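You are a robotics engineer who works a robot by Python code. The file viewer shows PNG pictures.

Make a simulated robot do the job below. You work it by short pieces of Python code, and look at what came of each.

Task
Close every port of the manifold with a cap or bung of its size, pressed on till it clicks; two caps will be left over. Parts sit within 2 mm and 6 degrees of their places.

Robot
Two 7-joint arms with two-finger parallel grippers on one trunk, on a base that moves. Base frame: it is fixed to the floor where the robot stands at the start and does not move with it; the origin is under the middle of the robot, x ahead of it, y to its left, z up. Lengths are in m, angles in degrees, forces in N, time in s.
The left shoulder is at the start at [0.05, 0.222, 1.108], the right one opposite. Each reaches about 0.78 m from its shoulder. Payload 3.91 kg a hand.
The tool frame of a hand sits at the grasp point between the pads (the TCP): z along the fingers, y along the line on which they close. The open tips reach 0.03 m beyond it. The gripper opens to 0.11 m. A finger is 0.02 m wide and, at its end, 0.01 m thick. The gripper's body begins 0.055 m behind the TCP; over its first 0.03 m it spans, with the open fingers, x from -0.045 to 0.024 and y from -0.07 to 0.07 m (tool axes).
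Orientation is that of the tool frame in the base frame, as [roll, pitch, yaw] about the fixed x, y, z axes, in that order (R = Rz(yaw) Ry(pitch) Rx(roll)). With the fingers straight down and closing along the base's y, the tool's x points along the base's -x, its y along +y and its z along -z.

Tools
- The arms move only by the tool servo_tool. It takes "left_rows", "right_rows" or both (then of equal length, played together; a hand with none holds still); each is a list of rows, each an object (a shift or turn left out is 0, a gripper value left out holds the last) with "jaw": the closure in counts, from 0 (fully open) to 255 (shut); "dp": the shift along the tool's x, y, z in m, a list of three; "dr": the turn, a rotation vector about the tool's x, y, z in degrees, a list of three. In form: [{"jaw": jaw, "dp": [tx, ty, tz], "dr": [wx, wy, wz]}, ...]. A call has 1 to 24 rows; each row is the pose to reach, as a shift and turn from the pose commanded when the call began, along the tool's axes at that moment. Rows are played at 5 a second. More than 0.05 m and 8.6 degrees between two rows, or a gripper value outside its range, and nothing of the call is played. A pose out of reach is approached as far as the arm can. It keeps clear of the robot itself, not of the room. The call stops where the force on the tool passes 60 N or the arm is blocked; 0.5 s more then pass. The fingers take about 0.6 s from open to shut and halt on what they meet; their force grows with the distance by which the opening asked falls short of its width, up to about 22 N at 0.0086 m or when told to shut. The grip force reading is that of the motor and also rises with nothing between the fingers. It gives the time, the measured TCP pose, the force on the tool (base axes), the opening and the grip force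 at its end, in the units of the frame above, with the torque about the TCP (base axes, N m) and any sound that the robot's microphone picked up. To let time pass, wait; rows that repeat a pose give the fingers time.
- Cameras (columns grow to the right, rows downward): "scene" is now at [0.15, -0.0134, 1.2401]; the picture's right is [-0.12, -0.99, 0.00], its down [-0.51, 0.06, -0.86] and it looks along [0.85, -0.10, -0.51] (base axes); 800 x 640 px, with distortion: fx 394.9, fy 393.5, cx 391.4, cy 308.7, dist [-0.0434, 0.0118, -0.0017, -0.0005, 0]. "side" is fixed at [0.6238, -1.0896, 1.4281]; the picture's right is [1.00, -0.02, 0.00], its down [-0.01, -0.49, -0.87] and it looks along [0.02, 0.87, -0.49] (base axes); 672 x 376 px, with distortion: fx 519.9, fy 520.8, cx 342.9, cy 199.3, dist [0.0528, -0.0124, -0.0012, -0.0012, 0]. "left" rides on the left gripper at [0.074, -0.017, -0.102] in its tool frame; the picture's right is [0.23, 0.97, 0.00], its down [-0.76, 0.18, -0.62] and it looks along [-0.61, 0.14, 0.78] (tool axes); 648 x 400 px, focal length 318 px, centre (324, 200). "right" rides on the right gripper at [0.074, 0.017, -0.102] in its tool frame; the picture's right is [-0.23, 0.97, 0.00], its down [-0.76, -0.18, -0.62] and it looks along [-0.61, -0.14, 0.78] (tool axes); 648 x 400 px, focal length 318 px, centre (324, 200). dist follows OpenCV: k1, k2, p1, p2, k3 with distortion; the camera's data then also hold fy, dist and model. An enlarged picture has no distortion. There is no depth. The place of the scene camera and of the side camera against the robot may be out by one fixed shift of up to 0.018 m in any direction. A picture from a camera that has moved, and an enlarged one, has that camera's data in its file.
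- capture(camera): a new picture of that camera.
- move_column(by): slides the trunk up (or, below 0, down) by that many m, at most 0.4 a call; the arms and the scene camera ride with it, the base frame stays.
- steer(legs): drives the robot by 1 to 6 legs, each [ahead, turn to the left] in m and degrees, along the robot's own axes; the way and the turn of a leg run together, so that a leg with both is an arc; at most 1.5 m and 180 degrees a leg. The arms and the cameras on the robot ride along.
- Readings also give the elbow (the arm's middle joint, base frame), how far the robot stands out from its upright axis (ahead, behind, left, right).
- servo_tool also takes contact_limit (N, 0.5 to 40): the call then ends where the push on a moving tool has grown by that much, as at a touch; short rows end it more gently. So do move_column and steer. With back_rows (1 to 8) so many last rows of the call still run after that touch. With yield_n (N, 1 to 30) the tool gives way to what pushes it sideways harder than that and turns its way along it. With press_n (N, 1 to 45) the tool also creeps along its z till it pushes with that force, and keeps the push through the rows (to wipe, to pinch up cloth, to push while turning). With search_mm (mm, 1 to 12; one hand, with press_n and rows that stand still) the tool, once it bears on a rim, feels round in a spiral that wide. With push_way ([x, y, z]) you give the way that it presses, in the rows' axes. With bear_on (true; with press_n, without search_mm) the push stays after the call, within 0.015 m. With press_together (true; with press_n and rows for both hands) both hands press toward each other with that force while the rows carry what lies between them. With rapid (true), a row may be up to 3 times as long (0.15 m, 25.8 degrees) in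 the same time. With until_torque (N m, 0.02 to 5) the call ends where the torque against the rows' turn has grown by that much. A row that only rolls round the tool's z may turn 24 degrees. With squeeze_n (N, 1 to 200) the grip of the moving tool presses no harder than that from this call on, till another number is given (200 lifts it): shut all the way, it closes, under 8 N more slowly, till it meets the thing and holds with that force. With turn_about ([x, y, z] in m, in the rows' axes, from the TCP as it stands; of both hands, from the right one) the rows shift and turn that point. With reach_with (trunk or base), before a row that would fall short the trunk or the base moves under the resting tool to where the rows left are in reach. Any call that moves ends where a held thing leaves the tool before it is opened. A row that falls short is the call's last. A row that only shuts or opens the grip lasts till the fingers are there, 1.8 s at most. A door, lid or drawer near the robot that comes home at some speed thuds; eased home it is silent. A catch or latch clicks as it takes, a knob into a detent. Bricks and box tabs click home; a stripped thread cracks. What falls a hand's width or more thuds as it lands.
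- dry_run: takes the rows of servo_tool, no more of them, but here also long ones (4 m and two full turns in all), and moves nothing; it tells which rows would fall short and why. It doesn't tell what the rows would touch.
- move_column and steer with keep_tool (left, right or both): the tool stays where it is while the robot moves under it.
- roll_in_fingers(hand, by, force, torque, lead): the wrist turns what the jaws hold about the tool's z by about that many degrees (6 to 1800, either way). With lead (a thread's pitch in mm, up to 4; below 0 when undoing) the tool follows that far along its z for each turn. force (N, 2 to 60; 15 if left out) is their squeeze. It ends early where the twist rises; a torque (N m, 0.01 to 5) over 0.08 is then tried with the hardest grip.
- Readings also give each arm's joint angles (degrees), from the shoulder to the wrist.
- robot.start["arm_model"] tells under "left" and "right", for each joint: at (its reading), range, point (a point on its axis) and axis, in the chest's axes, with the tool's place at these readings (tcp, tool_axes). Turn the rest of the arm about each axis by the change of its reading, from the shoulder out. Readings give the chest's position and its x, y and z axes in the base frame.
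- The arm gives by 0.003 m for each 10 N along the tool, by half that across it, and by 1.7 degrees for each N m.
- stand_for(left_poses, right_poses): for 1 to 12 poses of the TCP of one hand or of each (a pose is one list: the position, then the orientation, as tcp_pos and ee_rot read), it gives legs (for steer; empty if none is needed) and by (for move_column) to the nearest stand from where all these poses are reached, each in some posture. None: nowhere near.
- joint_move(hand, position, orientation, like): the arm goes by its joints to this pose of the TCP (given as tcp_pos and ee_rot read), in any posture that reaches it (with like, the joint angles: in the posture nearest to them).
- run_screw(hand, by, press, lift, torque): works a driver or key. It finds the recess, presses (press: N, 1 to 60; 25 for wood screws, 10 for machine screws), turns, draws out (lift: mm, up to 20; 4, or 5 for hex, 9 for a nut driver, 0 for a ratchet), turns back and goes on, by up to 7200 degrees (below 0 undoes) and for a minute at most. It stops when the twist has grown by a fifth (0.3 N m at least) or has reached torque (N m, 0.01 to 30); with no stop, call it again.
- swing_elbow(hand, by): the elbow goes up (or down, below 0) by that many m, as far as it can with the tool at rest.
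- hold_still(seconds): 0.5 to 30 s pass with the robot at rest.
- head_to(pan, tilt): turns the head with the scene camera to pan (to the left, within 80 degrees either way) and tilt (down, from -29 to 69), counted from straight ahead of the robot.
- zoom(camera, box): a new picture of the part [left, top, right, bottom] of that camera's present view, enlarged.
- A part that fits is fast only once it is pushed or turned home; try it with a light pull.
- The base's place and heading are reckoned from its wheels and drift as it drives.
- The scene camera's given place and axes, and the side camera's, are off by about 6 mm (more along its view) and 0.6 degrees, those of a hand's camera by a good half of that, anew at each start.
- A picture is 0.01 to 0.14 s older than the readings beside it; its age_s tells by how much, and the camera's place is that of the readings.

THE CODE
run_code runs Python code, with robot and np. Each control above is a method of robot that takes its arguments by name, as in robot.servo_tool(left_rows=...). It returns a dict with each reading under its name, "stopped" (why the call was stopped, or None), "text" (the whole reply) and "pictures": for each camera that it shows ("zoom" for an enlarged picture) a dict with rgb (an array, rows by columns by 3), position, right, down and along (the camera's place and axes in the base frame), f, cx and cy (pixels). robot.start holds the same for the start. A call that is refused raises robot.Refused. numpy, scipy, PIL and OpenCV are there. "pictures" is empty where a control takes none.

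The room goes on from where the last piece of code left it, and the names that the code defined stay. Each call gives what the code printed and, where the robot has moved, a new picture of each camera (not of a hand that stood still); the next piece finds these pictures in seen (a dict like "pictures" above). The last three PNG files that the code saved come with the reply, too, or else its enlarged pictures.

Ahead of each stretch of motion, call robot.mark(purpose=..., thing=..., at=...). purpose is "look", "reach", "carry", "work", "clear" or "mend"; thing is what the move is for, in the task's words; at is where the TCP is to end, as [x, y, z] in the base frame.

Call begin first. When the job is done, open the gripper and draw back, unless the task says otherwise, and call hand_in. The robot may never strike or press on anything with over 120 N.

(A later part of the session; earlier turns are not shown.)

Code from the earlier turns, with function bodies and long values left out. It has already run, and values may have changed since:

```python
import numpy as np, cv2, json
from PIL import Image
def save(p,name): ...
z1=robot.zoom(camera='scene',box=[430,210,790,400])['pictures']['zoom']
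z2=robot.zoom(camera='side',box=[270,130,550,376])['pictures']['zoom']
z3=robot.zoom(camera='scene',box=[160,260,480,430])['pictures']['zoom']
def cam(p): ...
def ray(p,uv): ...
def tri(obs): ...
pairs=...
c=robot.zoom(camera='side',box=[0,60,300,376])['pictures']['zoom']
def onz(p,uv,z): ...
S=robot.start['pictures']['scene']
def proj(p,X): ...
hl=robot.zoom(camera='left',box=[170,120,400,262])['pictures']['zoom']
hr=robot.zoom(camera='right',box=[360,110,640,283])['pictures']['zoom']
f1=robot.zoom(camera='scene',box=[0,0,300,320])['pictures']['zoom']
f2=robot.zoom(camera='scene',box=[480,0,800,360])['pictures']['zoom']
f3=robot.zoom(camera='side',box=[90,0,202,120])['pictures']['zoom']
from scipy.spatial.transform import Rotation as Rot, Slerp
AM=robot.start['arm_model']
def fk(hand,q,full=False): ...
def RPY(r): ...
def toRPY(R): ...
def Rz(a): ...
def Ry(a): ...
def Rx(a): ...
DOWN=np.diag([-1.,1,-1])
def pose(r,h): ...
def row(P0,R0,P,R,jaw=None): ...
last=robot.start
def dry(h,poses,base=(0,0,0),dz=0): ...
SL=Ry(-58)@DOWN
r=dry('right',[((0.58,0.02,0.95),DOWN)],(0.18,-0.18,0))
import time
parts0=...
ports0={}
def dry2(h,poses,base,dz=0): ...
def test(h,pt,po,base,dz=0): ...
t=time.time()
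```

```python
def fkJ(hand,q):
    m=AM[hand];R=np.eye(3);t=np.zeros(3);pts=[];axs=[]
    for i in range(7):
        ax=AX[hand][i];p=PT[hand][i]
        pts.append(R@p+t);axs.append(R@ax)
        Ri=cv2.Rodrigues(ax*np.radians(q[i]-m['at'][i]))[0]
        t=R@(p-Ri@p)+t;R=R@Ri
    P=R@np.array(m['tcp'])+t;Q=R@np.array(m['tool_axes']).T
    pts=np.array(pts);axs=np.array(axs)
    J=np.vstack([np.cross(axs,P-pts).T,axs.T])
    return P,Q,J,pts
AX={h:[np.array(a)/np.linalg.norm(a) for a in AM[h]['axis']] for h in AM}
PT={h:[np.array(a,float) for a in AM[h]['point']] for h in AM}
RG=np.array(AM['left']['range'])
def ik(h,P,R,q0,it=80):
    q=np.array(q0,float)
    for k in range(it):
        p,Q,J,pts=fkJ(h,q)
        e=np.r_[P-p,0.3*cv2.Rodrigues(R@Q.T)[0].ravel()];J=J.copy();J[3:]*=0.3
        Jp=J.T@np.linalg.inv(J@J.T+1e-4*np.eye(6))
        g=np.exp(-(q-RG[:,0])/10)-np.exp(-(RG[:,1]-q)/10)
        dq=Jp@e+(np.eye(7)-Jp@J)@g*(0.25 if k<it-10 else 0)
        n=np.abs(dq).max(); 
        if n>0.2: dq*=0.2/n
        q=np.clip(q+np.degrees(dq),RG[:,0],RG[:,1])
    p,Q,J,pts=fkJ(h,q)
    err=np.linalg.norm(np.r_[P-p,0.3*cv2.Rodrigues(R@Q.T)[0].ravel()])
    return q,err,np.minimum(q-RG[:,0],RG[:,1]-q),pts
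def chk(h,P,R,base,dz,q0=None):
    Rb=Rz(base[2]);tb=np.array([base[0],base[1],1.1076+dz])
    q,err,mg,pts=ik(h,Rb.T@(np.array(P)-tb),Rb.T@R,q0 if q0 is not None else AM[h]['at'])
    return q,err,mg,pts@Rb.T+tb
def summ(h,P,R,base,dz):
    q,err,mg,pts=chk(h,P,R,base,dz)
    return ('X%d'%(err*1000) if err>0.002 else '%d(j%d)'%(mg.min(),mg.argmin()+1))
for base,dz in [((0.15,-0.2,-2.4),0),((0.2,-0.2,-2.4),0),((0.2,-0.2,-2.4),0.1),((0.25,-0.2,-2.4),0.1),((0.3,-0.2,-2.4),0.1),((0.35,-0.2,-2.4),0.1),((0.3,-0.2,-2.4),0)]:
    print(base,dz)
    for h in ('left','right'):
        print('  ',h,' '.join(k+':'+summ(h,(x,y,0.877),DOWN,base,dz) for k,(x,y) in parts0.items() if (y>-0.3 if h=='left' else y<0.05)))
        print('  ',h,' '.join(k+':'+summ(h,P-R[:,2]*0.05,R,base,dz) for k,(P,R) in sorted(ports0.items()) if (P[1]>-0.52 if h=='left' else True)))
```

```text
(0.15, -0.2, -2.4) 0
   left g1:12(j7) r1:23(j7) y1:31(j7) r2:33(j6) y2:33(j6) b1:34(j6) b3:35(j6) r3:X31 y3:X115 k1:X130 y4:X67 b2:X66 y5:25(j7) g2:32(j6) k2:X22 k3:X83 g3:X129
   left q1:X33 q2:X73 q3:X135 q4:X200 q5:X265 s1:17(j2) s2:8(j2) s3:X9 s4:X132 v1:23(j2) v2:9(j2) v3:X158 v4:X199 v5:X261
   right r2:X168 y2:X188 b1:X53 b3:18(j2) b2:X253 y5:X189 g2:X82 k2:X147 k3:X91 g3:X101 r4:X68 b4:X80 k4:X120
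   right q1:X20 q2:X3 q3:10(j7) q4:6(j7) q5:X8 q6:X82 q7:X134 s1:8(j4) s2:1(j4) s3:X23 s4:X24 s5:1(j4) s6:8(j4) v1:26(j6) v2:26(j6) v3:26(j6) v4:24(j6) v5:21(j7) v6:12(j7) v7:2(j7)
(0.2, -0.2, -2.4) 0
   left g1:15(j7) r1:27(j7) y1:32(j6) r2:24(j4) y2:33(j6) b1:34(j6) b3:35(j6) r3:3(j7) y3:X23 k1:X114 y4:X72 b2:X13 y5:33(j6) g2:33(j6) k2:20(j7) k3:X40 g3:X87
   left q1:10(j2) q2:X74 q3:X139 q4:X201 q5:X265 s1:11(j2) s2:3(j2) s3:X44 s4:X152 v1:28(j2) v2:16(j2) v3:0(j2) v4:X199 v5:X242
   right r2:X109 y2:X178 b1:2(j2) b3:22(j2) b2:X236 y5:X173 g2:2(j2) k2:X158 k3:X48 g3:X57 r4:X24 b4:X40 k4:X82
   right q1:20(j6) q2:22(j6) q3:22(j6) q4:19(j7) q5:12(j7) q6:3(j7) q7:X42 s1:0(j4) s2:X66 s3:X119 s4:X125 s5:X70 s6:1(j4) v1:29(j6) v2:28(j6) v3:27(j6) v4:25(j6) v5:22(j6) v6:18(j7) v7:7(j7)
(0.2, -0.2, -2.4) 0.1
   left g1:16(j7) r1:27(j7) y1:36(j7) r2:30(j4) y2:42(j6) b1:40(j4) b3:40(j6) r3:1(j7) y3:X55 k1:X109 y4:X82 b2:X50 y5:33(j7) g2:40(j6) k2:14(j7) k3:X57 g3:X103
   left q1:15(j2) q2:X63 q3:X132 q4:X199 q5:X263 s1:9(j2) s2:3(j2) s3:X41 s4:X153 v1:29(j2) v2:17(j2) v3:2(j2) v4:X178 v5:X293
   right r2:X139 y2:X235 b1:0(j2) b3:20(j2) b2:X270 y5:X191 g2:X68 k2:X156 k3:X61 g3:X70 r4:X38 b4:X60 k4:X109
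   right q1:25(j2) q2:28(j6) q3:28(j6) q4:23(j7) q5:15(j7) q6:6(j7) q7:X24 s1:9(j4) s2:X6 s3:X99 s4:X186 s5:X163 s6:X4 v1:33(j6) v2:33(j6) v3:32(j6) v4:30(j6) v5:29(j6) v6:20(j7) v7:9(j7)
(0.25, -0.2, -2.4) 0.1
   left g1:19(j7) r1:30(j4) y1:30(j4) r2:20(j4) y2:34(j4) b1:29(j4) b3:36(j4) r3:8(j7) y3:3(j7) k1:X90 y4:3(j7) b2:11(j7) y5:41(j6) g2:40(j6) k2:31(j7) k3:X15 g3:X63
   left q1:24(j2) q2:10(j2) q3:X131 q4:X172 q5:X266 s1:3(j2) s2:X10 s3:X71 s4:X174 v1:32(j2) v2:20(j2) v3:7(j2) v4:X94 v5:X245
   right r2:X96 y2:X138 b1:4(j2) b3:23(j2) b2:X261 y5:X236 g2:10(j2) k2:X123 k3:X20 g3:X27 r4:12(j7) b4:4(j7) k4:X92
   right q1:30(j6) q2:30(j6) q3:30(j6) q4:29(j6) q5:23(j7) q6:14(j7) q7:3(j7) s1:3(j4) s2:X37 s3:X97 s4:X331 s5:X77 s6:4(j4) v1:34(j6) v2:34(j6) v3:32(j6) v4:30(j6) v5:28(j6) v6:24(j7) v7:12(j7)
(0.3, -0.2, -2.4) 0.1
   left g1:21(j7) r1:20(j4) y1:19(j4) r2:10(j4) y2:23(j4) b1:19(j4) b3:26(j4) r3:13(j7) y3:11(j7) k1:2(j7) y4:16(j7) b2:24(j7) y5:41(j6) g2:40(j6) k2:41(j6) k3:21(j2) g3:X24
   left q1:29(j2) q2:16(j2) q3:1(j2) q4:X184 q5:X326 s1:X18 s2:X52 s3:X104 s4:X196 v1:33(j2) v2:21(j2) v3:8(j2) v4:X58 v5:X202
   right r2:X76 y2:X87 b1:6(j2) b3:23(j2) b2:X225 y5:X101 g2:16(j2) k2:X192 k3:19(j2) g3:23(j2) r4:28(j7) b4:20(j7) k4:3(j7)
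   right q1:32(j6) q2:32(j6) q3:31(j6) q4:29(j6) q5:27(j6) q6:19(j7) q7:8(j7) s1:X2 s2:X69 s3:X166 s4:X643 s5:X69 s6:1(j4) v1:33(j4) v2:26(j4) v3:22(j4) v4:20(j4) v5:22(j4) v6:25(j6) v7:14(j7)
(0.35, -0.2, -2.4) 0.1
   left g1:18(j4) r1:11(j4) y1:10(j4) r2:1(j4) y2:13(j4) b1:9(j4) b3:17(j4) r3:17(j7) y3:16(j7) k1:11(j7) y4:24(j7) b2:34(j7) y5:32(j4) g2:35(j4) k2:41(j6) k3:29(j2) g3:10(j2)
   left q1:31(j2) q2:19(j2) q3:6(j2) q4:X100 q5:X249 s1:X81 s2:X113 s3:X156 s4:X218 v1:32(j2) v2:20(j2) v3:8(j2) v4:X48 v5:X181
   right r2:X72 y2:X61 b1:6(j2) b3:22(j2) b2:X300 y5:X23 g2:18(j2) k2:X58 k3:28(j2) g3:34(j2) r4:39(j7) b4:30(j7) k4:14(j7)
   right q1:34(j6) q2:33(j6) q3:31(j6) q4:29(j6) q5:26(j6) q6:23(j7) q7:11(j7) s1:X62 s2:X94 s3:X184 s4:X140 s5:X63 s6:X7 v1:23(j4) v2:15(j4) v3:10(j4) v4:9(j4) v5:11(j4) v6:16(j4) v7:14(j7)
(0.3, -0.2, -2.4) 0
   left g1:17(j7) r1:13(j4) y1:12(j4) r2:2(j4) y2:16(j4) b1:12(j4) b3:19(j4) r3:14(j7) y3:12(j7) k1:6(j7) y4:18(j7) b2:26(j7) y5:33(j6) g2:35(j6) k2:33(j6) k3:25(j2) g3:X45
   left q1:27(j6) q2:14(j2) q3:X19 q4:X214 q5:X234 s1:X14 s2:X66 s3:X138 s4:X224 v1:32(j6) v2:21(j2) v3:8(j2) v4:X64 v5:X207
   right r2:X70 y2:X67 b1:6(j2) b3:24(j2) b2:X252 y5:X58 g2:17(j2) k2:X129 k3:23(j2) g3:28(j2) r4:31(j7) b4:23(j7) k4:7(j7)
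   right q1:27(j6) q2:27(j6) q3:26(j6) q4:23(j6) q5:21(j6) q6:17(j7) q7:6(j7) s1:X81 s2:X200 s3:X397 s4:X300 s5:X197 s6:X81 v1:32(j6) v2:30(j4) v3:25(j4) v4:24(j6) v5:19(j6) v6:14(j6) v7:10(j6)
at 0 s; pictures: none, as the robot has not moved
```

```python
def best(h,P,R,base,dz,yaws=(0,-30,30,-60,60)):
    out=[]
    for yw in yaws:
        q,err,mg,pts=chk(h,P,R@Rz(-yw),base,dz)
        out.append((-err*1000 if err>0.002 else mg.min(),yw,mg.argmin()+1))
        if yw==0 and out[0][0]>12: break
    m,yw,j=max(out)
    return ('X%d'%(-m) if m<0 else '%d(j%d,%d)'%(m,j,yw))
for base,dz in [((0.2,0,0),0),((0.2,0,0),0.1),((0.25,0,0),0.1),((0.3,0,0),0.1),((0.35,0,0),0.1),((0.35,0.04,0),0.1),((0.38,0.04,0),0.1)]:
    print(base,dz)
    h='right'
    print('  ',' '.join(k+':'+best(h,(x,y,0.877),DOWN,base,dz) for k,(x,y) in parts0.items()))
    print('  ',' '.join(k+':'+best(h,P-R[:,2]*0.05,R,base,dz) for k,(P,R) in sorted(ports0.items())))
def ony(p,uv,y):
    o,d=ray(p,uv); return o+d*(y-o[1])/d[1]
for uv in [(118,185),(240,290),(210,360),(122,105),(150,20)]: print(uv,ony(c,uv,0.0),ony(c,uv,0.12),ony(c,uv,-0.12))
```

```text
(0.2, 0, 0) 0
   g1:X63 r1:8(j2,60) y1:19(j2,0) r2:33(j2,0) y2:32(j2,0) b1:36(j6,0) b3:34(j6,0) r3:X188 y3:X176 k1:X146 y4:X102 b2:X64 y5:29(j2,0) g2:33(j6,0) k2:X3 k3:X9 g3:X36 r4:X29 b4:X49 k4:X94
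   q1:19(j7,0) q2:21(j6,-60) q3:19(j6,-60) q4:17(j6,-60) q5:9(j4,-60) q6:X27 q7:X60 s1:X124 s2:X62 s3:2(j4,0) s4:13(j4,0) s5:22(j2,-60) s6:21(j7,-60) v1:24(j6,0) v2:21(j6,0) v3:17(j7,0) v4:18(j6,-60) v5:17(j6,-60) v6:16(j6,-60) v7:16(j6,-60)
(0.2, 0, 0) 0.1
   g1:X96 r1:6(j2,0) y1:17(j2,0) r2:32(j2,0) y2:30(j2,0) b1:40(j6,0) b3:41(j6,0) r3:X132 y3:X172 k1:X179 y4:X113 b2:X79 y5:25(j2,0) g2:40(j7,0) k2:X18 k3:X23 g3:X51 r4:X44 b4:X65 k4:X112
   q1:22(j7,0) q2:14(j7,0) q3:27(j6,-60) q4:26(j6,-60) q5:24(j6,-60) q6:X17 q7:X50 s1:X192 s2:X64 s3:3(j3,0) s4:18(j3,0) s5:28(j7,0) s6:9(j7,-60) v1:30(j6,0) v2:28(j6,0) v3:19(j7,0) v4:27(j6,-60) v5:27(j6,-60) v6:26(j6,-60) v7:24(j7,-60)
(0.25, 0, 0) 0.1
   g1:X49 r1:9(j2,0) y1:20(j2,0) r2:33(j2,0) y2:33(j2,0) b1:40(j6,0) b3:31(j4,0) r3:X230 y3:X110 k1:X159 y4:X80 b2:X34 y5:33(j2,0) g2:40(j6,0) k2:26(j2,0) k3:13(j7,0) g3:X5 r4:8(j4,-60) b4:X21 k4:X70
   q1:28(j6,0) q2:22(j7,0) q3:12(j7,0) q4:26(j6,-60) q5:25(j6,-60) q6:24(j6,-60) q7:X16 s1:X344 s2:X40 s3:6(j4,-30) s4:16(j4,0) s5:14(j2,-60) s6:4(j7,-60) v1:29(j6,0) v2:27(j6,0) v3:23(j7,0) v4:26(j6,-60) v5:25(j6,-60) v6:25(j6,-60) v7:26(j6,-60)
(0.3, 0, 0) 0.1
   g1:X29 r1:9(j2,30) y1:20(j2,0) r2:32(j2,0) y2:34(j2,0) b1:30(j4,0) b3:21(j4,0) r3:X124 y3:X222 k1:X128 y4:X83 b2:6(j2,-60) y5:38(j2,0) g2:40(j6,0) k2:35(j2,0) k3:27(j7,0) g3:12(j7,0) r4:42(j6,-60) b4:36(j4,-60) k4:X32
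   q1:28(j6,0) q2:26(j6,0) q3:18(j7,0) q4:25(j6,-60) q5:24(j6,-60) q6:24(j6,-60) q7:23(j7,-60) s1:X132 s2:X54 s3:3(j4,-60) s4:11(j2,0) s5:1(j2,-60) s6:X7 v1:20(j4,0) v2:22(j4,0) v3:25(j6,0) v4:12(j7,0) v5:25(j6,-30) v6:25(j6,-60) v7:25(j6,-60)
(0.35, 0, 0) 0.1
   g1:X28 r1:9(j2,30) y1:19(j2,0) r2:26(j4,0) y2:34(j2,0) b1:21(j4,0) b3:11(j4,60) r3:X73 y3:X105 k1:X198 y4:3(j2,-30) b2:20(j2,0) y5:40(j6,0) g2:34(j4,0) k2:40(j6,0) k3:36(j7,0) g3:23(j7,0) r4:43(j6,-60) b4:44(j6,-60) k4:22(j4,-60)
   q1:28(j6,0) q2:25(j6,0) q3:22(j7,0) q4:22(j6,-60) q5:22(j6,-60) q6:22(j6,-60) q7:22(j6,-60) s1:X123 s2:X55 s3:X16 s4:X56 s5:X54 s6:X42 v1:9(j4,30) v2:11(j4,30) v3:16(j4,0) v4:12(j7,0) v5:26(j6,-30) v6:25(j6,-60) v7:25(j6,-60)
(0.35, 0.04, 0) 0.1
   g1:5(j2,0) r1:16(j2,0) y1:26(j2,0) r2:19(j4,0) y2:28(j4,0) b1:16(j4,0) b3:9(j4,60) r3:3(j2,0) y3:2(j2,-30) k1:X107 y4:14(j2,0) b2:28(j2,0) y5:40(j6,0) g2:32(j4,0) k2:40(j6,0) k3:31(j7,0) g3:17(j7,0) r4:44(j6,-60) b4:43(j6,-60) k4:X16
   q1:26(j6,0) q2:24(j6,0) q3:14(j7,0) q4:22(j6,-60) q5:22(j6,-60) q6:22(j6,-60) q7:18(j7,-60) s1:X77 s2:X22 s3:1(j2,30) s4:X54 s5:X46 s6:X39 v1:10(j4,30) v2:14(j4,0) v3:17(j7,0) v4:26(j6,-30) v5:25(j6,-60) v6:25(j6,-60) v7:24(j7,-60)
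(0.38, 0.04, 0) 0.1
   g1:4(j2,0) r1:14(j2,0) y1:25(j2,0) r2:16(j4,0) y2:23(j4,0) b1:12(j4,0) b3:4(j4,60) r3:5(j2,0) y3:6(j2,0) k1:0(j2,30) y4:18(j2,0) b2:31(j2,0) y5:36(j4,0) g2:25(j4,0) k2:40(j6,0) k3:35(j7,0) g3:22(j7,0) r4:45(j6,-60) b4:45(j6,-60) k4:22(j4,-60)
   q1:25(j6,0) q2:23(j6,0) q3:16(j7,0) q4:21(j6,-60) q5:21(j6,-60) q6:21(j6,-60) q7:21(j7,-60) s1:X87 s2:X6 s3:X108 s4:X96 s5:X79 s6:X53 v1:4(j4,30) v2:8(j4,0) v3:16(j4,0) v4:26(j4,-30) v5:27(j6,-60) v6:26(j6,-60) v7:24(j7,-60)
(118, 185) [0.0343 0.     0.7855] [-0.0306  0.12    0.7147] [ 0.0992 -0.12    0.8562]
(240, 290) [0.2397 0.     0.5115] [0.1974 0.12   0.4105] [ 0.282  -0.12    0.6124]
(210, 360) [0.1384 0.     0.2981] [0.085  0.12   0.1737] [ 0.1919 -0.12    0.4226]
(122, 105) [0.0824 0.     0.9593] [0.0227 0.12   0.9077] [ 0.142 -0.12   1.011]
(150, 20) [0.1681 0.     1.1201] [0.118  0.12   1.0862] [ 0.2183 -0.12    1.154 ]
at 0 s; pictures: none, as the robot has not moved
```

```python
for h in ('left','right'):
    P,Q,J,pts=fkJ(h,np.zeros(7));print(h,P,'\n',Q,'\n',J[3:].T,'\n',pts)
```

```text
left [ 0.05    0.2221 -0.7756] 
 [[-1.     -0.      0.0001]
 [-0.      1.     -0.0003]
 [-0.0001 -0.0003 -1.    ]] 
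 [[ 0.     -1.      0.    ]
 [ 1.      0.      0.0001]
 [-0.0001  0.0001  1.    ]
 [-0.0001 -1.      0.0001]
 [-0.0002  0.0001  1.    ]
 [-0.0001 -1.      0.0002]
 [-0.0001  0.0003  1.    ]] 
 [[ 0.05    0.1578  0.    ]
 [ 0.05    0.2222  0.    ]
 [ 0.05    0.2222 -0.0893]
 [ 0.07    0.2223 -0.2976]
 [ 0.05    0.2223 -0.3897]
 [ 0.05    0.2222 -0.5856]
 [ 0.05    0.2222 -0.6406]]
right [ 0.05   -0.2221 -0.7755] 
 [[-1.      0.     -0.    ]
 [ 0.      1.      0.    ]
 [ 0.     -0.0001 -1.    ]] 
 [[ 0.     -1.      0.    ]
 [-1.      0.     -0.    ]
 [ 0.     -0.     -1.    ]
 [ 0.     -1.      0.0001]
 [ 0.     -0.0001 -1.    ]
 [ 0.     -1.     -0.    ]
 [-0.      0.     -1.    ]] 
 [[ 0.05   -0.1578  0.    ]
 [ 0.05   -0.2222  0.    ]
 [ 0.0501 -0.2222 -0.0893]
 [ 0.0701 -0.2222 -0.2976]
 [ 0.0501 -0.2222 -0.3897]
 [ 0.0501 -0.2222 -0.5855]
 [ 0.0501 -0.2222 -0.6405]]
at 0 s; pictures: none, as the robot has not moved
```

```python
E0=np.array([0.02,0,-0.2976]);W0=np.array([0,0,-0.5856])
_q4=np.linspace(8,170,400);_w=np.array([E0+Ry(-a)@(W0-E0) for a in _q4]);_d=np.linalg.norm(_w,axis=1)
SW=np.radians(np.arange(0,360,5.))
def ika(h,P,R):
    s=1 if h=='left' else -1;S=np.array([0.05,0.2222*s,0]);W=P-0.19*R[:,2];w=W-S;d=np.linalg.norm(w)
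    if d>_d[0] or d<_d[-1]: return None
    q4=np.interp(-d,-_d,_q4);R4=Ry(-q4);w0=E0+R4@(W0-E0);u=w/d;u0=w0/np.linalg.norm(w0)
    ax=np.cross(u0,u);Ra=cv2.Rodrigues(ax/np.linalg.norm(ax)*np.arccos(np.clip(u0@u,-1,1)))[0]
    Rs=Rot.from_rotvec(SW[:,None]*u).as_matrix()@Ra
    e=Rot.from_matrix(Rs).as_euler('YXZ',degrees=True)
    Rw=np.transpose(Rs@R4,(0,2,1))@(R@DOWN.T)
    # Rz(a)Ry(-q6)Rz(b)
    q6=np.degrees(np.arccos(np.clip(Rw[:,2,2],-1,1)));aa=np.degrees(np.arctan2(-Rw[:,1,2],-Rw[:,0,2]));bb=np.degrees(np.arctan2(-Rw[:,2,1],Rw[:,2,0]))
    q=np.stack([-e[:,0],s*e[:,1],s*e[:,2],np.full(len(SW),q4),s*aa,q6,s*bb],1)
    El=S+Rs@E0
    return q,El,W
q,El,W=ika('right',np.array(AM['right']['tcp']),DOWN);i=np.argmin(np.abs(q-AM['right']['at']).sum(1));print(q[i],AM['right']['at'])
def clear(El,W,P):
    # rough clearance of forearm and hand from trunk and head
    pts=np.stack([El,(El+W)/2,np.broadcast_to(W,El.shape),np.broadcast_to((W+P)/2,El.shape)],1)
    dx=np.maximum(np.abs(pts[...,0]-0.02)-0.12,0);dy=np.maximum(np.abs(pts[...,1])-0.15,0);dz=np.maximum(pts[...,2]-0.22,0)
    return np.sqrt(dx*dx+dy*dy+dz*dz).min(1)-0.05
def score(h,P,R,base,dz,no7=False,ret=False):
    Rb=Rz(base[2]);tb=np.array([base[0],base[1],1.1076+dz]);Pl=Rb.T@(np.array(P)-tb)
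    o=ika(h,Pl,Rb.T@R)
    if o is None: return -99
    q,El,W=o;mg=np.minimum(q-RG[:,0],RG[:,1]-q)
    if no7: mg=mg[:,:6]
    Ew=El@Rb.T+tb
    m=np.minimum(mg.min(1),clear(El,W,Pl)*500)
    m=np.minimum(m,np.where(Ew[:,0]>0.45,(Ew[:,2]-1.08)*500,99))
    i=m.argmax()
    return (m[i],q[i],Ew[i]) if ret else m[i]
import itertools
def scan(h,pts,prts,xs,ys,hs,dzs,n=8):
    res=[]
    for x,y,hd,dz in itertools.product(xs,ys,hs,dzs):
        b=(x,y,hd);sc={}
        for k in prts:
            P,R=ports0[k];sc[k]=min(score(h,P-R[:,2]*t,R,b,dz,True) for t in (0.01,0.06))
            if sc[k]<0:break
        else:
            for k in pts:
                R=Ry(-12)@DOWN if k in ('k3','g3','r4','b4','k4') else DOWN
                sc[k]=min(score(h,(*parts0[k],z),R,b,dz,True) for z in (0.877,0.96))
                if sc[k]<0:break
        res.append((min(sc.values()),b,dz,min(sc,key=sc.get)))
    res.sort(reverse=True)
    for r in res[:n]: print('%.0f'%r[0],np.round(r[1],3),r[2],r[3])
t=time.time()
print('A');scan('right',['r1','y1','r2','y2','b1','b3'],['s1','s6','s2','s3','s4','s5'],[0.0,0.05,0.1,0.15,0.2],[-0.05,0,0.05,0.1],[0,10,20,30],[0,0.1],14)
print('B');scan('right',['k1','g1','r3','y3','y4','b2','y5','k2','g2','k3','g3','r4','b4','k4'],['q7','v7','v1','v2','v3','q1','q6'],[0.2,0.24,0.28,0.32,0.36],[-0.08,-0.04,0,0.04,0.08],[0,10,20,30,40],[0,0.1],14)
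print(time.time()-t)
```

```text
[121.4597  44.5419 -72.5573 112.2682 -50.8362 114.7626 -99.7055] [120.69, 44.41, -71.62, 112.25, -51.0, 115.16, -99.31]
A
19 [ 0.05  0.1  20.  ] 0.1 s6
18 [ 0.05  0.1  10.  ] 0 s1
17 [ 0.    0.05 20.  ] 0 s1
16 [ 0.1  0.1 10. ] 0.1 s1
16 [ 0.05  0.1  10.  ] 0.1 s1
15 [ 0.    0.05 30.  ] 0.1 s1
14 [0.1 0.1 0. ] 0 s1
14 [ 0.05  0.1  20.  ] 0 s1
14 [0.1 0.1 0. ] 0.1 s1
14 [ 0.    0.05 30.  ] 0 s1
13 [ 0.1  0.1 30. ] 0.1 s1
13 [ 0.1  0.1 20. ] 0.1 s1
13 [0.15 0.1  0.  ] 0.1 s1
13 [ 0.   0.1 20. ] 0 s6
B
8 [ 0.24 -0.04 40.  ] 0 v1
6 [ 0.24 -0.04 40.  ] 0.1 v1
6 [ 0.28  0.   30.  ] 0 v1
5 [ 0.32  0.04 10.  ] 0.1 k1
5 [ 0.28  0.   20.  ] 0 v1
5 [ 0.36  0.08 10.  ] 0.1 v1
4 [ 0.28  0.   30.  ] 0.1 v1
4 [ 0.32  0.04 20.  ] 0.1 v1
4 [ 0.32  0.04 20.  ] 0 v1
3 [ 0.28 -0.04 30.  ] 0 v1
3 [ 0.36  0.04 10.  ] 0 v1
3 [ 0.32  0.   20.  ] 0 v1
1 [ 0.32 -0.04 20.  ] 0 v1
1 [ 0.28  0.   40.  ] 0.1 v1
5.093013048171997
at 0 s; pictures: none, as the robot has not moved
```

```python
def table(h,b,dz):
    print(h,b,dz)
    print('   ',' '.join('%s:%.0f'%(k,min(score(h,(*parts0[k],z),Ry(-12)@DOWN if k in ('k3','g3','r4','b4','k4') else DOWN,b,dz,True) for z in (0.877,0.96))) for k in parts0))
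    print('   ',' '.join('%s:%.0f'%(k,min(score(h,P-R[:,2]*t,R,b,dz,True) for t in (0.01,0.06))) for k,(P,R) in sorted(ports0.items())))
for b,dz in [((0.0,0,25),0),((0.05,0,15),0),((0.05,0,15),0.1),((0.1,0,10),0.1),((0.1,0.02,20),0.1),((0.1,0.02,20),0.0),((0.08,0.02,25),0.05),((0.15,0.02,20),0.1),((0.2,0.0,30),0.1),((0.2,0.0,40),0.1),((0.24,0.0,30),0.1),((0.27,0.0,30),0.1),((0.27,0.0,30),0.05),((0.27,0.0,40),0.1),((0.27,0.0,15),0.1),((0.3,0.0,20),0.1)]: table('right',b,dz)
```

```text
right (0.0, 0, 25) 0
    g1:-99 r1:27 y1:29 r2:32 y2:30 b1:30 b3:30 r3:-99 y3:-99 k1:-99 y4:-99 b2:-99 y5:-99 g2:-99 k2:-99 k3:-99 g3:-99 r4:-99 b4:-99 k4:-99
    q1:-99 q2:-99 q3:-99 q4:-99 q5:-99 q6:-99 q7:-99 s1:10 s2:16 s3:25 s4:36 s5:43 s6:43 v1:29 v2:30 v3:29 v4:16 v5:-99 v6:-99 v7:-99
right (0.05, 0, 15) 0
    g1:-99 r1:16 y1:28 r2:31 y2:27 b1:32 b3:30 r3:-99 y3:-99 k1:-99 y4:-99 b2:-99 y5:-99 g2:21 k2:-99 k3:-99 g3:-99 r4:-99 b4:-99 k4:-99
    q1:-99 q2:-99 q3:-99 q4:-99 q5:-99 q6:-99 q7:-99 s1:5 s2:11 s3:19 s4:29 s5:41 s6:45 v1:23 v2:24 v3:30 v4:29 v5:-99 v6:-99 v7:-99
right (0.05, 0, 15) 0.1
    g1:-99 r1:-99 y1:24 r2:38 y2:36 b1:38 b3:38 r3:-99 y3:-99 k1:-99 y4:-99 b2:-99 y5:-99 g2:-99 k2:-99 k3:-99 g3:-99 r4:-99 b4:-99 k4:-99
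    q1:-99 q2:-99 q3:-99 q4:-99 q5:-99 q6:-99 q7:-99 s1:-2 s2:11 s3:24 s4:35 s5:47 s6:50 v1:33 v2:31 v3:31 v4:35 v5:24 v6:-99 v7:-99
right (0.1, 0, 10) 0.1
    g1:-99 r1:11 y1:24 r2:39 y2:35 b1:39 b3:38 r3:-99 y3:-99 k1:-99 y4:-99 b2:-99 y5:-99 g2:37 k2:-99 k3:-99 g3:-99 r4:-99 b4:-99 k4:-99
    q1:28 q2:24 q3:-99 q4:-99 q5:-99 q6:-99 q7:-99 s1:-3 s2:11 s3:19 s4:29 s5:41 s6:49 v1:32 v2:31 v3:30 v4:30 v5:36 v6:19 v7:-99
right (0.1, 0.02, 20) 0.1
    g1:21 r1:34 y1:39 r2:39 y2:39 b1:39 b3:36 r3:-99 y3:-99 k1:-99 y4:-99 b2:-99 y5:37 g2:38 k2:-99 k3:-99 g3:-99 r4:-99 b4:-99 k4:-99
    q1:29 q2:33 q3:31 q4:-99 q5:-99 q6:-99 q7:-99 s1:4 s2:11 s3:20 s4:32 s5:44 s6:43 v1:29 v2:26 v3:33 v4:39 v5:38 v6:22 v7:-99
right (0.1, 0.02, 20) 0.0
    g1:22 r1:33 y1:31 r2:33 y2:31 b1:32 b3:29 r3:-99 y3:-99 k1:-99 y4:-99 b2:-99 y5:26 g2:27 k2:-99 k3:8 g3:-99 r4:-99 b4:-99 k4:-99
    q1:25 q2:25 q3:16 q4:-99 q5:-99 q6:-99 q7:-99 s1:-5 s2:3 s3:14 s4:26 s5:38 s6:37 v1:19 v2:25 v3:33 v4:36 v5:33 v6:-99 v7:-99
right (0.08, 0.02, 25) 0.05
    g1:29 r1:36 y1:36 r2:36 y2:35 b1:34 b3:32 r3:-99 y3:-99 k1:-99 y4:-99 b2:-99 y5:33 g2:33 k2:-99 k3:-99 g3:-99 r4:-99 b4:-99 k4:-99
    q1:30 q2:29 q3:19 q4:-99 q5:-99 q6:-99 q7:-99 s1:0 s2:8 s3:19 s4:31 s5:39 s6:39 v1:23 v2:30 v3:39 v4:39 v5:36 v6:-99 v7:-99
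right (0.15, 0.02, 20) 0.1
    g1:25 r1:36 y1:39 r2:35 y2:39 b1:36 b3:30 r3:-99 y3:-99 k1:-99 y4:-99 b2:-99 y5:37 g2:38 k2:32 k3:42 g3:-99 r4:-99 b4:-99 k4:-99
    q1:28 q2:29 q3:37 q4:35 q5:21 q6:-99 q7:-99 s1:-3 s2:5 s3:15 s4:28 s5:40 s6:40 v1:25 v2:24 v3:31 v4:39 v5:40 v6:39 v7:-99
right (0.2, 0.0, 30) 0.1
    g1:35 r1:38 y1:36 r2:19 y2:30 b1:18 b3:12 r3:31 y3:19 k1:-99 y4:20 b2:37 y5:37 g2:37 k2:38 k3:45 g3:45 r4:47 b4:44 k4:-99
    q1:24 q2:31 q3:40 q4:42 q5:42 q6:38 q7:-99 s1:-9 s2:1 s3:12 s4:21 s5:31 s6:32 v1:21 v2:26 v3:33 v4:43 v5:45 v6:45 v7:39
right (0.2, 0.0, 40) 0.1
    g1:39 r1:34 y1:27 r2:10 y2:21 b1:10 b3:6 r3:38 y3:38 k1:-99 y4:37 b2:37 y5:38 g2:29 k2:37 k3:33 g3:43 r4:35 b4:31 k4:-99
    q1:34 q2:42 q3:45 q4:45 q5:40 q6:34 q7:-99 s1:-5 s2:5 s3:11 s4:20 s5:28 s6:27 v1:17 v2:23 v3:32 v4:43 v5:45 v6:40 v7:32
right (0.24, 0.0, 30) 0.1
    g1:34 r1:38 y1:29 r2:12 y2:22 b1:10 b3:3 r3:35 y3:34 k1:-99 y4:37 b2:38 y5:37 g2:27 k2:38 k3:45 g3:46 r4:39 b4:38 k4:-99
    q1:23 q2:30 q3:39 q4:44 q5:43 q6:41 q7:19 s1:-9 s2:0 s3:12 s4:16 s5:27 s6:30 v1:13 v2:17 v3:25 v4:35 v5:46 v6:45 v7:41
right (0.27, 0.0, 30) 0.1
    g1:32 r1:34 y1:25 r2:8 y2:17 b1:4 b3:-3 r3:36 y3:37 k1:32 y4:38 b2:38 y5:30 g2:21 k2:38 k3:39 g3:42 r4:36 b4:35 k4:36
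    q1:21 q2:30 q3:39 q4:44 q5:45 q6:43 q7:35 s1:-8 s2:1 s3:11 s4:13 s5:25 s6:27 v1:6 v2:12 v3:20 v4:30 v5:43 v6:46 v7:40
right (0.27, 0.0, 30) 0.05
    g1:32 r1:33 y1:24 r2:6 y2:15 b1:3 b3:-5 r3:36 y3:34 k1:31 y4:36 b2:34 y5:29 g2:19 k2:34 k3:29 g3:29 r4:37 b4:36 k4:31
    q1:21 q2:28 q3:35 q4:42 q5:40 q6:36 q7:29 s1:-16 s2:-5 s3:7 s4:16 s5:26 s6:23 v1:6 v2:12 v3:20 v4:30 v5:43 v6:40 v7:36
right (0.27, 0.0, 40) 0.1
    g1:37 r1:25 y1:16 r2:-0 y2:8 b1:-3 b3:-8 r3:39 y3:39 k1:37 y4:38 b2:37 y5:22 g2:14 k2:35 k3:28 g3:35 r4:33 b4:33 k4:23
    q1:24 q2:30 q3:38 q4:45 q5:42 q6:37 q7:25 s1:-8 s2:-4 s3:2 s4:11 s5:21 s6:23 v1:3 v2:10 v3:20 v4:32 v5:44 v6:39 v7:33
right (0.27, 0.0, 15) 0.1
    g1:15 r1:26 y1:37 r2:20 y2:30 b1:17 b3:8 r3:10 y3:-99 k1:-99 y4:16 b2:35 y5:38 g2:33 k2:39 k3:42 g3:44 r4:44 b4:45 k4:22
    q1:28 q2:22 q3:23 q4:32 q5:40 q6:39 q7:34 s1:-13 s2:-5 s3:5 s4:17 s5:31 s6:33 v1:15 v2:15 v3:23 v4:31 v5:40 v6:42 v7:42
right (0.3, 0.0, 20) 0.1
    g1:19 r1:31 y1:30 r2:12 y2:20 b1:7 b3:-2 r3:21 y3:22 k1:10 y4:34 b2:38 y5:33 g2:22 k2:38 k3:39 g3:44 r4:43 b4:39 k4:46
    q1:20 q2:20 q3:28 q4:36 q5:43 q6:42 q7:40 s1:-11 s2:-3 s3:8 s4:15 s5:26 s6:28 v1:5 v2:9 v3:16 v4:26 v5:38 v6:45 v7:45
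at 0 s; pictures: none, as the robot has not moved
```

```python
SIZE={'scene':(800,640),'side':(672,376),'left':(648,400),'right':(648,400)}
def zoomat(camname,full,X,mag=5):
    W,H=SIZE[camname];u,v=proj(full,X)[0];w,h=W/mag,H/mag
    l=float(np.clip(u-w/2,0,W-w));t=float(np.clip(v-h/2,0,H-h))
    p=robot.zoom(camera=camname,box=[l,t,l+w,t+h])['pictures']['zoom'];p['cam']=camname
    return p
SD=robot.start['pictures']['side']
P0pics=[]
for X in [(0.62,-0.29,0.94),(0.62,-0.42,0.94),(0.62,-0.52,0.94),(0.61,-0.60,0.94),(0.76,-0.29,0.98),(0.75,-0.43,0.98),(0.745,-0.54,0.98),(0.74,-0.62,0.98)]:
    P0pics.append(zoomat('side',SD,X,5))
for X in [(0.68,-0.28,0.95),(0.67,-0.46,0.95),(0.66,-0.58,0.95)]:
    P0pics.append(zoomat('scene',S,X,5))
def tile(ims,cols):
    h=max(i.shape[0] for i in ims);w=max(i.shape[1] for i in ims);rows=-(-len(ims)//cols)
    o=np.zeros((h*rows,w*cols,3),np.uint8)
    for k,i in enumerate(ims): o[k//cols*h:k//cols*h+i.shape[0],k%cols*w:k%cols*w+i.shape[1]]=i
    return o
def sv(a,n): Image.fromarray(a).save(n)
sv(tile([p['rgb'] for p in P0pics[:4]],2),'a.png');sv(tile([p['rgb'] for p in P0pics[4:8]],2),'b.png');sv(P0pics[-1]['rgb'],'c.png')
for p in P0pics: print(p['f'],p['cx'],p['cy'],p['rgb'].shape)
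```

```text
2602.3 385.6 82.3 (378, 672, 3)
2602.3 385.6 -132.1 (378, 672, 3)
2603.9 384.9 -342.3 (378, 672, 3)
2607.1 423.9 -504.8 (378, 672, 3)
2607.1 -9.3 182.6 (378, 672, 3)
2607.1 -38.2 -41.5 (378, 672, 3)
2608.8 -78.7 -272.0 (378, 672, 3)
2613.7 -111.2 -485.4 (378, 672, 3)
1941.4 -223.2 426.3 (640, 800, 3)
1891.4 -732.1 439.7 (640, 800, 3)
1856.4 -1051.4 443.3 (640, 800, 3)
at 0 s; pictures: a.png, b.png, c.png
```

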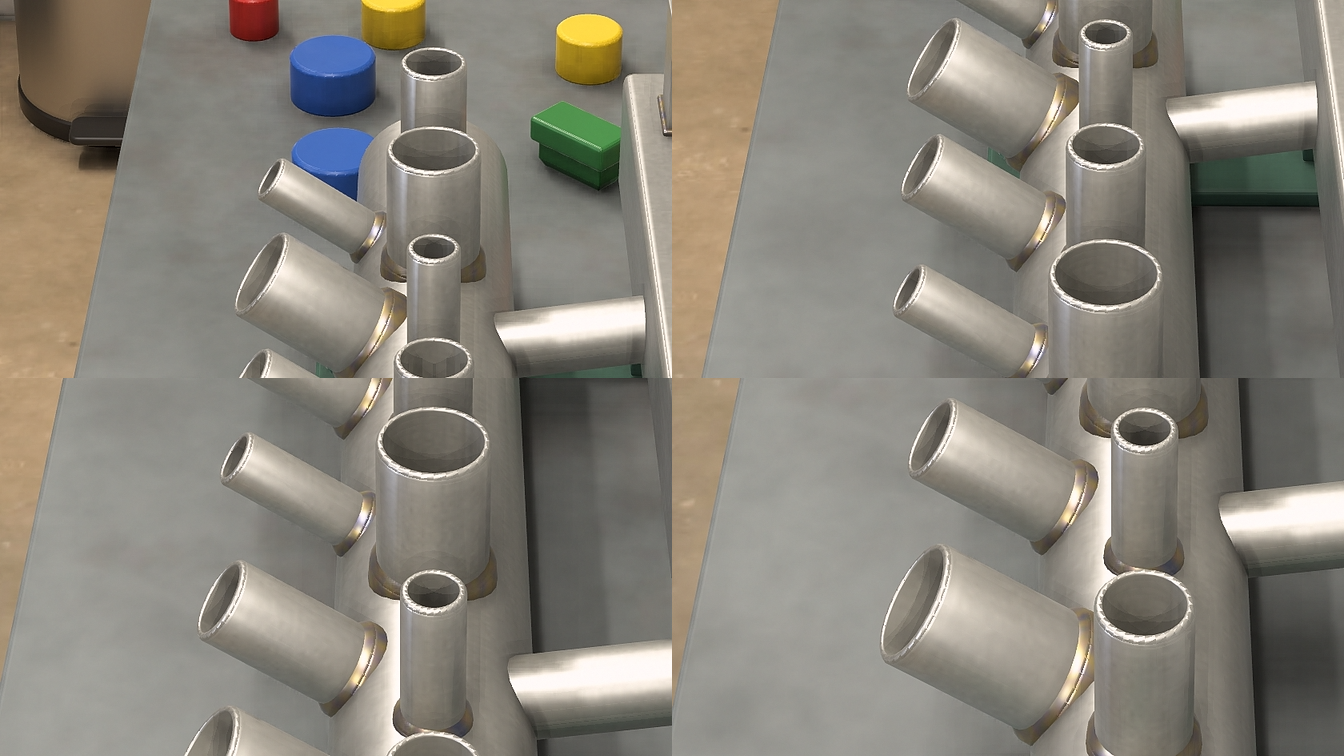

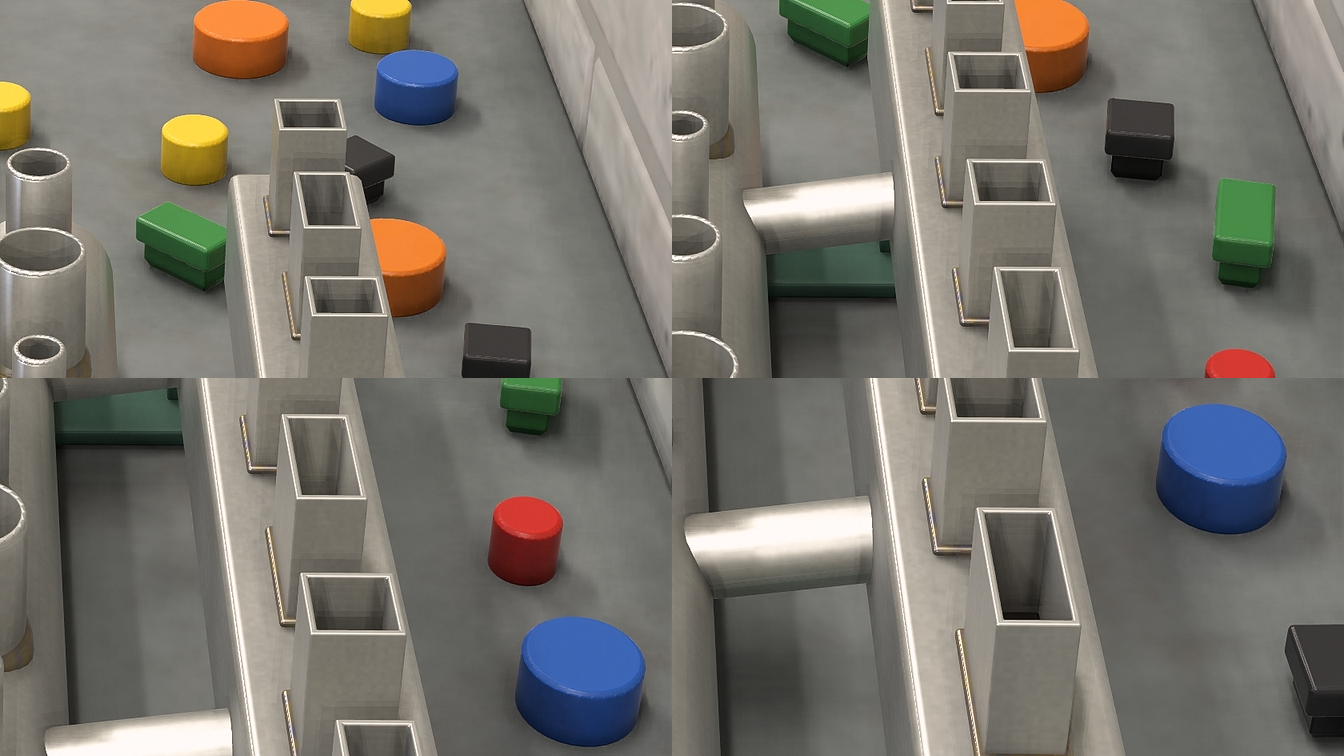

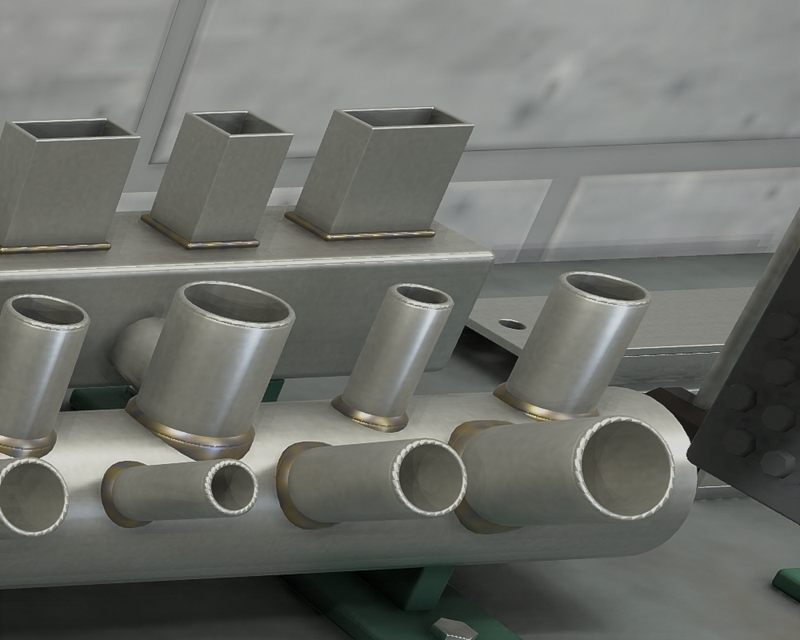

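```python
src='''
import numpy as np, cv2
from scipy.ndimage import map_coordinates, gaussian_filter1d
from scipy.spatial.transform import Rotation as Rot
def rod(v): return cv2.Rodrigues(np.asarray(v,float))[0]
def Rzr(a):
    c,s=np.cos(a),np.sin(a); return np.array([[c,-s,0],[s,c,0],[0,0,1.]])
PSZ={'v1':1,'v2':2,'v3':0,'v4':1,'v5':2,'v6':0,'v7':1,'s1':0,'s2':2,'s3':1,'s4':0,'s5':1,'s6':2,'q1':3,'q2':4,'q3':3,'q4':3,'q5':4,'q6':3,'q7':4}
def portframe(X,k):
    """centre of the rim and axes (z out of the port, y along the row) in the world"""
    i=int(k[1]);M=Rzr(X['myaw'][0]);p=X['pitch'][0];R=np.eye(3)
    if k[0]=='v': c=np.array([0,(4-i)*p,0])
    elif k[0]=='q': c=np.array([X['q'][0],(4-i)*p+X['q'][1],X['q'][2]])
    else:
        c=np.array([X['s'][0],(3.5-i)*p+X['s'][1],X['s'][2]]);a=X['sang'][0]
        R=np.array([[np.cos(a),0,-np.sin(a)],[0,1,0],[np.sin(a),0,np.cos(a)]])
    return X['mpos']+M@c,M@R
def campose(X,p):
    C=np.array(p['position'],float);R=np.array([p['right'],p['down'],p['along']],float);n=p['cam']
    u,_,vt=np.linalg.svd(R);R=u@vt
    C=C+R.T@X[n+'_t'];R=rod(X[n+'_r']).T@R
    if n in('scene','side'): C=C+X['shift']
    k='st%s'%p.get('st',0)
    if n!='side' and k in X:
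        T=X[k];Q=rod(T[3:]);C=Q@(C-PIV)+PIV+T[:3];R=R@Q.T
    k='pic%s'%p.get('grp','')
    if k in X:
        T=X[k];Q=rod(T[3:]);C=C+T[:3];R=R@Q.T
    return C,R
PIV=np.array([0.65,-0.3,0.95])
def pj(p,CR,P):
    v=(np.atleast_2d(P)-CR[0])@CR[1].T;x=v[:,0]/v[:,2];y=v[:,1]/v[:,2]
    if p.get('dist') is not None:
        k1,k2,p1,p2,k3=p['dist']; r2=x*x+y*y; g=1+k1*r2+k2*r2*r2+k3*r2**3
        x,y=x*g+2*p1*x*y+p2*(r2+2*x*x), y*g+p1*(r2+2*y*y)+2*p2*x*y
    return np.stack([x*p['f']+p['cx'],y*p.get('fy',p['f'])+p['cy']],1)
TH=np.linspace(0,2*np.pi,40,endpoint=False)
def rect(a,b,n=8):
    t=np.linspace(-0.8,0.8,n);o=np.ones(n);z=0*t
    P=np.vstack([np.c_[a*o,b*t,z],np.c_[-a*o,b*t,z],np.c_[a*t,b*o,z],np.c_[a*t,-b*o,z]])
    T=np.vstack([np.c_[z,o,z]]*2+[np.c_[o,z,z]]*2);return P,T
def portcurve(X,k,kind,C):
    c,R=portframe(X,k);s=PSZ[k]
    if kind=='rim':
        if s<3:
            r=X['rad'][s]-X['hw'][0];P=np.c_[r*np.cos(TH),r*np.sin(TH),0*TH];T=np.c_[-np.sin(TH),np.cos(TH),0*TH]
        else:
            a,b=(X['sq'][0],X['sq'][0]) if s==3 else (X['sq'][1],X['sq'][2]);P,T=rect(a,b)
    else:
        v=R.T@(C-c);r=X['rad'][s];d=np.hypot(v[0],v[1]);a0=np.arctan2(v[1],v[0]);da=np.arccos(min(r/d,1));z=-np.linspace(0.003,0.025,8)
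        P=np.vstack([np.c_[0*z+r*np.cos(a0+g*da),0*z+r*np.sin(a0+g*da),z] for g in(1,-1)]);T=np.tile([0,0,1.],(len(P),1))
    return c+P@R.T,T@R.T
def gray(p):
    if 'g' not in p: p['g']=cv2.GaussianBlur(p['rgb'].astype(np.float32),(0,0),0.8)
    return p['g']
def measure(p,CR,P,T,mode,rng,sig):
    """rng and sig in m; returns index, target px, normal, px per m"""
    uv=pj(p,CR,P);t=pj(p,CR,P+T*1e-4)-uv;t/=np.linalg.norm(t,axis=1)[:,None]+1e-12;n=np.c_[-t[:,1],t[:,0]]
    ppm=p['f']/max(((P-CR[0])@CR[1][2]).mean(),1e-3);H,W=p['rgb'].shape[:2];rp=max(rng*ppm,2.);sg=max(sig*ppm,0.8)
    ok=(uv[:,0]>rp+3)&(uv[:,0]<W-rp-3)&(uv[:,1]>rp+3)&(uv[:,1]<H-rp-3)
    if ok.sum()==0: return None
    s=np.arange(-rp-3*sg,rp+3*sg+.01,0.5);g=gray(p);prof=0
    for o in(-1.5,0,1.5):
        q=uv[:,None]+s[None,:,None]*n[:,None]+o*t[:,None]
        prof=prof+np.stack([map_coordinates(g[...,c],[q[...,1],q[...,0]],order=1,mode='nearest') for c in range(3)],-1)/3
    if mode=='ridge':
        m=prof.mean(-1);m=gaussian_filter1d(m,sg*1.0,axis=1);k=int(round(sg*2*2.0))
        e=np.minimum(m-np.roll(m,k,1),m-np.roll(m,-k,1))
        e=gaussian_filter1d(e,sg*0.5,axis=1);thr=8
    else:
        e=np.linalg.norm(gaussian_filter1d(prof,sg*2,axis=1,order=1),axis=-1)*sg*2*2.5/1.7;thr=8
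    w=np.exp(-0.5*(s/rp)**2)*(np.abs(s)<=rp);i=(e*w).argmax(1);i=np.clip(i,1,len(s)-2);a=np.arange(len(i))
    for _ in range(3): i=np.clip(i+(e[a,i+1]>e[a,i])-1*(e[a,i-1]>e[a,i]),1,len(s)-2)
    y0,y1,y2=e[a,i-1],e[a,i],e[a,i+1];d=s[i]+0.5*np.clip((y0-y2)/(2*(y0-2*y1+y2)-1e-9),-1,1)
    ok&=(y1>thr)&(np.abs(d)<rp)
    if 'mask' in p:
        q=uv+d[:,None]*n;ok&=~p['mask'][np.clip(q[:,1].astype(int),0,H-1),np.clip(q[:,0].astype(int),0,W-1)]
    idx=np.where(ok)[0]
    return idx,(uv+d[:,None]*n)[idx],n[idx],ppm
def solve(X,free,prior,resfun,it=6,loss=1.5):
    keys=list(free);sz=[len(X[k]) for k in keys];x=np.concatenate([X[k] for k in keys])
    def put(x):
        Y=dict(X);o=0
        for k,n in zip(keys,sz): Y[k]=x[o:o+n].copy();o+=n
        return Y
    x0=np.concatenate([np.broadcast_to(prior[k][0] if k in prior else X[k],(n,)) for k,n in zip(keys,sz)])
    s0=np.concatenate([np.broadcast_to(prior[k][1] if k in prior else 1.,(n,)) for k,n in zip(keys,sz)])
    J=None
    for k in range(it):
        r=resfun(put(x))
        if k%3==0: J=np.stack([(resfun(put(x+1e-5*np.eye(len(x))[j]))-r)/1e-5 for j in range(len(x))],1)
        w=1/(1+(r/loss)**2);A=J.T@(J*w[:,None])+np.diag(1/s0**2)
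        x=x-np.linalg.solve(A,J.T@(w*r)+(x-x0)/s0**2)
    Y=put(x);sd=put(np.sqrt(np.diag(np.linalg.inv(A))));return Y,{k:sd[k] for k in keys},resfun(Y)
'''
open('/workdir/runs/start0/fit.py','w').write(src);exec(src)
X={'mpos':np.array([0.6494,-0.4369,0.9689]),'myaw':np.radians([-2.4]),'pitch':np.array([0.0645]),'q':np.array([0.099,0,0.022]),'s':np.array([-0.06,0,-0.033]),'sang':np.radians([50.]),
'rad':np.array([0.009,0.012,0.016]),'hw':np.array([0.00075]),'sq':np.array([0.01175,0.00925,0.01925]),'shift':np.zeros(3)}
PR={'shift':(0,0.008)}
for n in('scene','side','left','right'):
    X[n+'_t']=np.zeros(3);X[n+'_r']=np.zeros(3);k=1 if n in('scene','side') else 0.55
    PR[n+'_t']=(0,0.004*k);PR[n+'_r']=(0,np.radians(0.4)*k)
for z_,n in((z1,'scene'),(z2,'side'),(z3,'scene'),(hl,'left'),(hr,'right')): z_['cam']=n
clk=[(z1,k.replace('sq','q'),a_) for k,(a_,b_) in pairs.items()]+[(z2,k.replace('sq','q'),b_) for k,(a_,b_) in pairs.items()]
def rf(Y): return np.concatenate([pj(p,campose(Y,p),portframe(Y,k)[0])[0]-uv for p,k,uv in clk])
X,sd,r=solve(X,['mpos','myaw','pitch','q','s','scene_t','scene_r','side_t','side_r'],PR,rf);print(np.std(r),{k:X[k] for k in sd})
def overlay(X,p,curves,col=(255,0,255)):
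    im=p['rgb'].copy();CR=campose(X,p)
    for f in curves:
        for u,v in pj(p,CR,f(X,CR[0])[0]):
            if abs(u)<5000 and abs(v)<5000: cv2.circle(im,(int((u)*16),int((v)*16)),14,col,-1,cv2.LINE_AA,4)
    return im
def PC(k,kind): return lambda Y,C:portcurve(Y,k,kind,C)
ALLC=[PC(k,'rim') for k in PSZ]+[PC(k,'sil') for k in PSZ if k[0]!='q']
sv(tile([overlay(X,P0pics[i],ALLC) for i in(0,3,4,7)],2),'a.png');sv(overlay(X,P0pics[-1],ALLC),'b.png')
```

```text
0.5902047595997554 {'mpos': array([ 0.6442, -0.4273,  0.968 ]), 'myaw': array([-0.0315]), 'pitch': array([0.0642]), 'q': array([0.0989, 0.0003, 0.0216]), 's': array([-0.0602,  0.0007, -0.0323]), 'scene_t': array([-0.0008,  0.0013,  0.0034]), 'scene_r': array([-0.0029, -0.0045, -0.0015]), 'side_t': array([-0.0024, -0.0022, -0.0019]), 'side_r': array([ 0.0038, -0.0048,  0.0007])}
at 0 s; pictures: a.png, b.png
```

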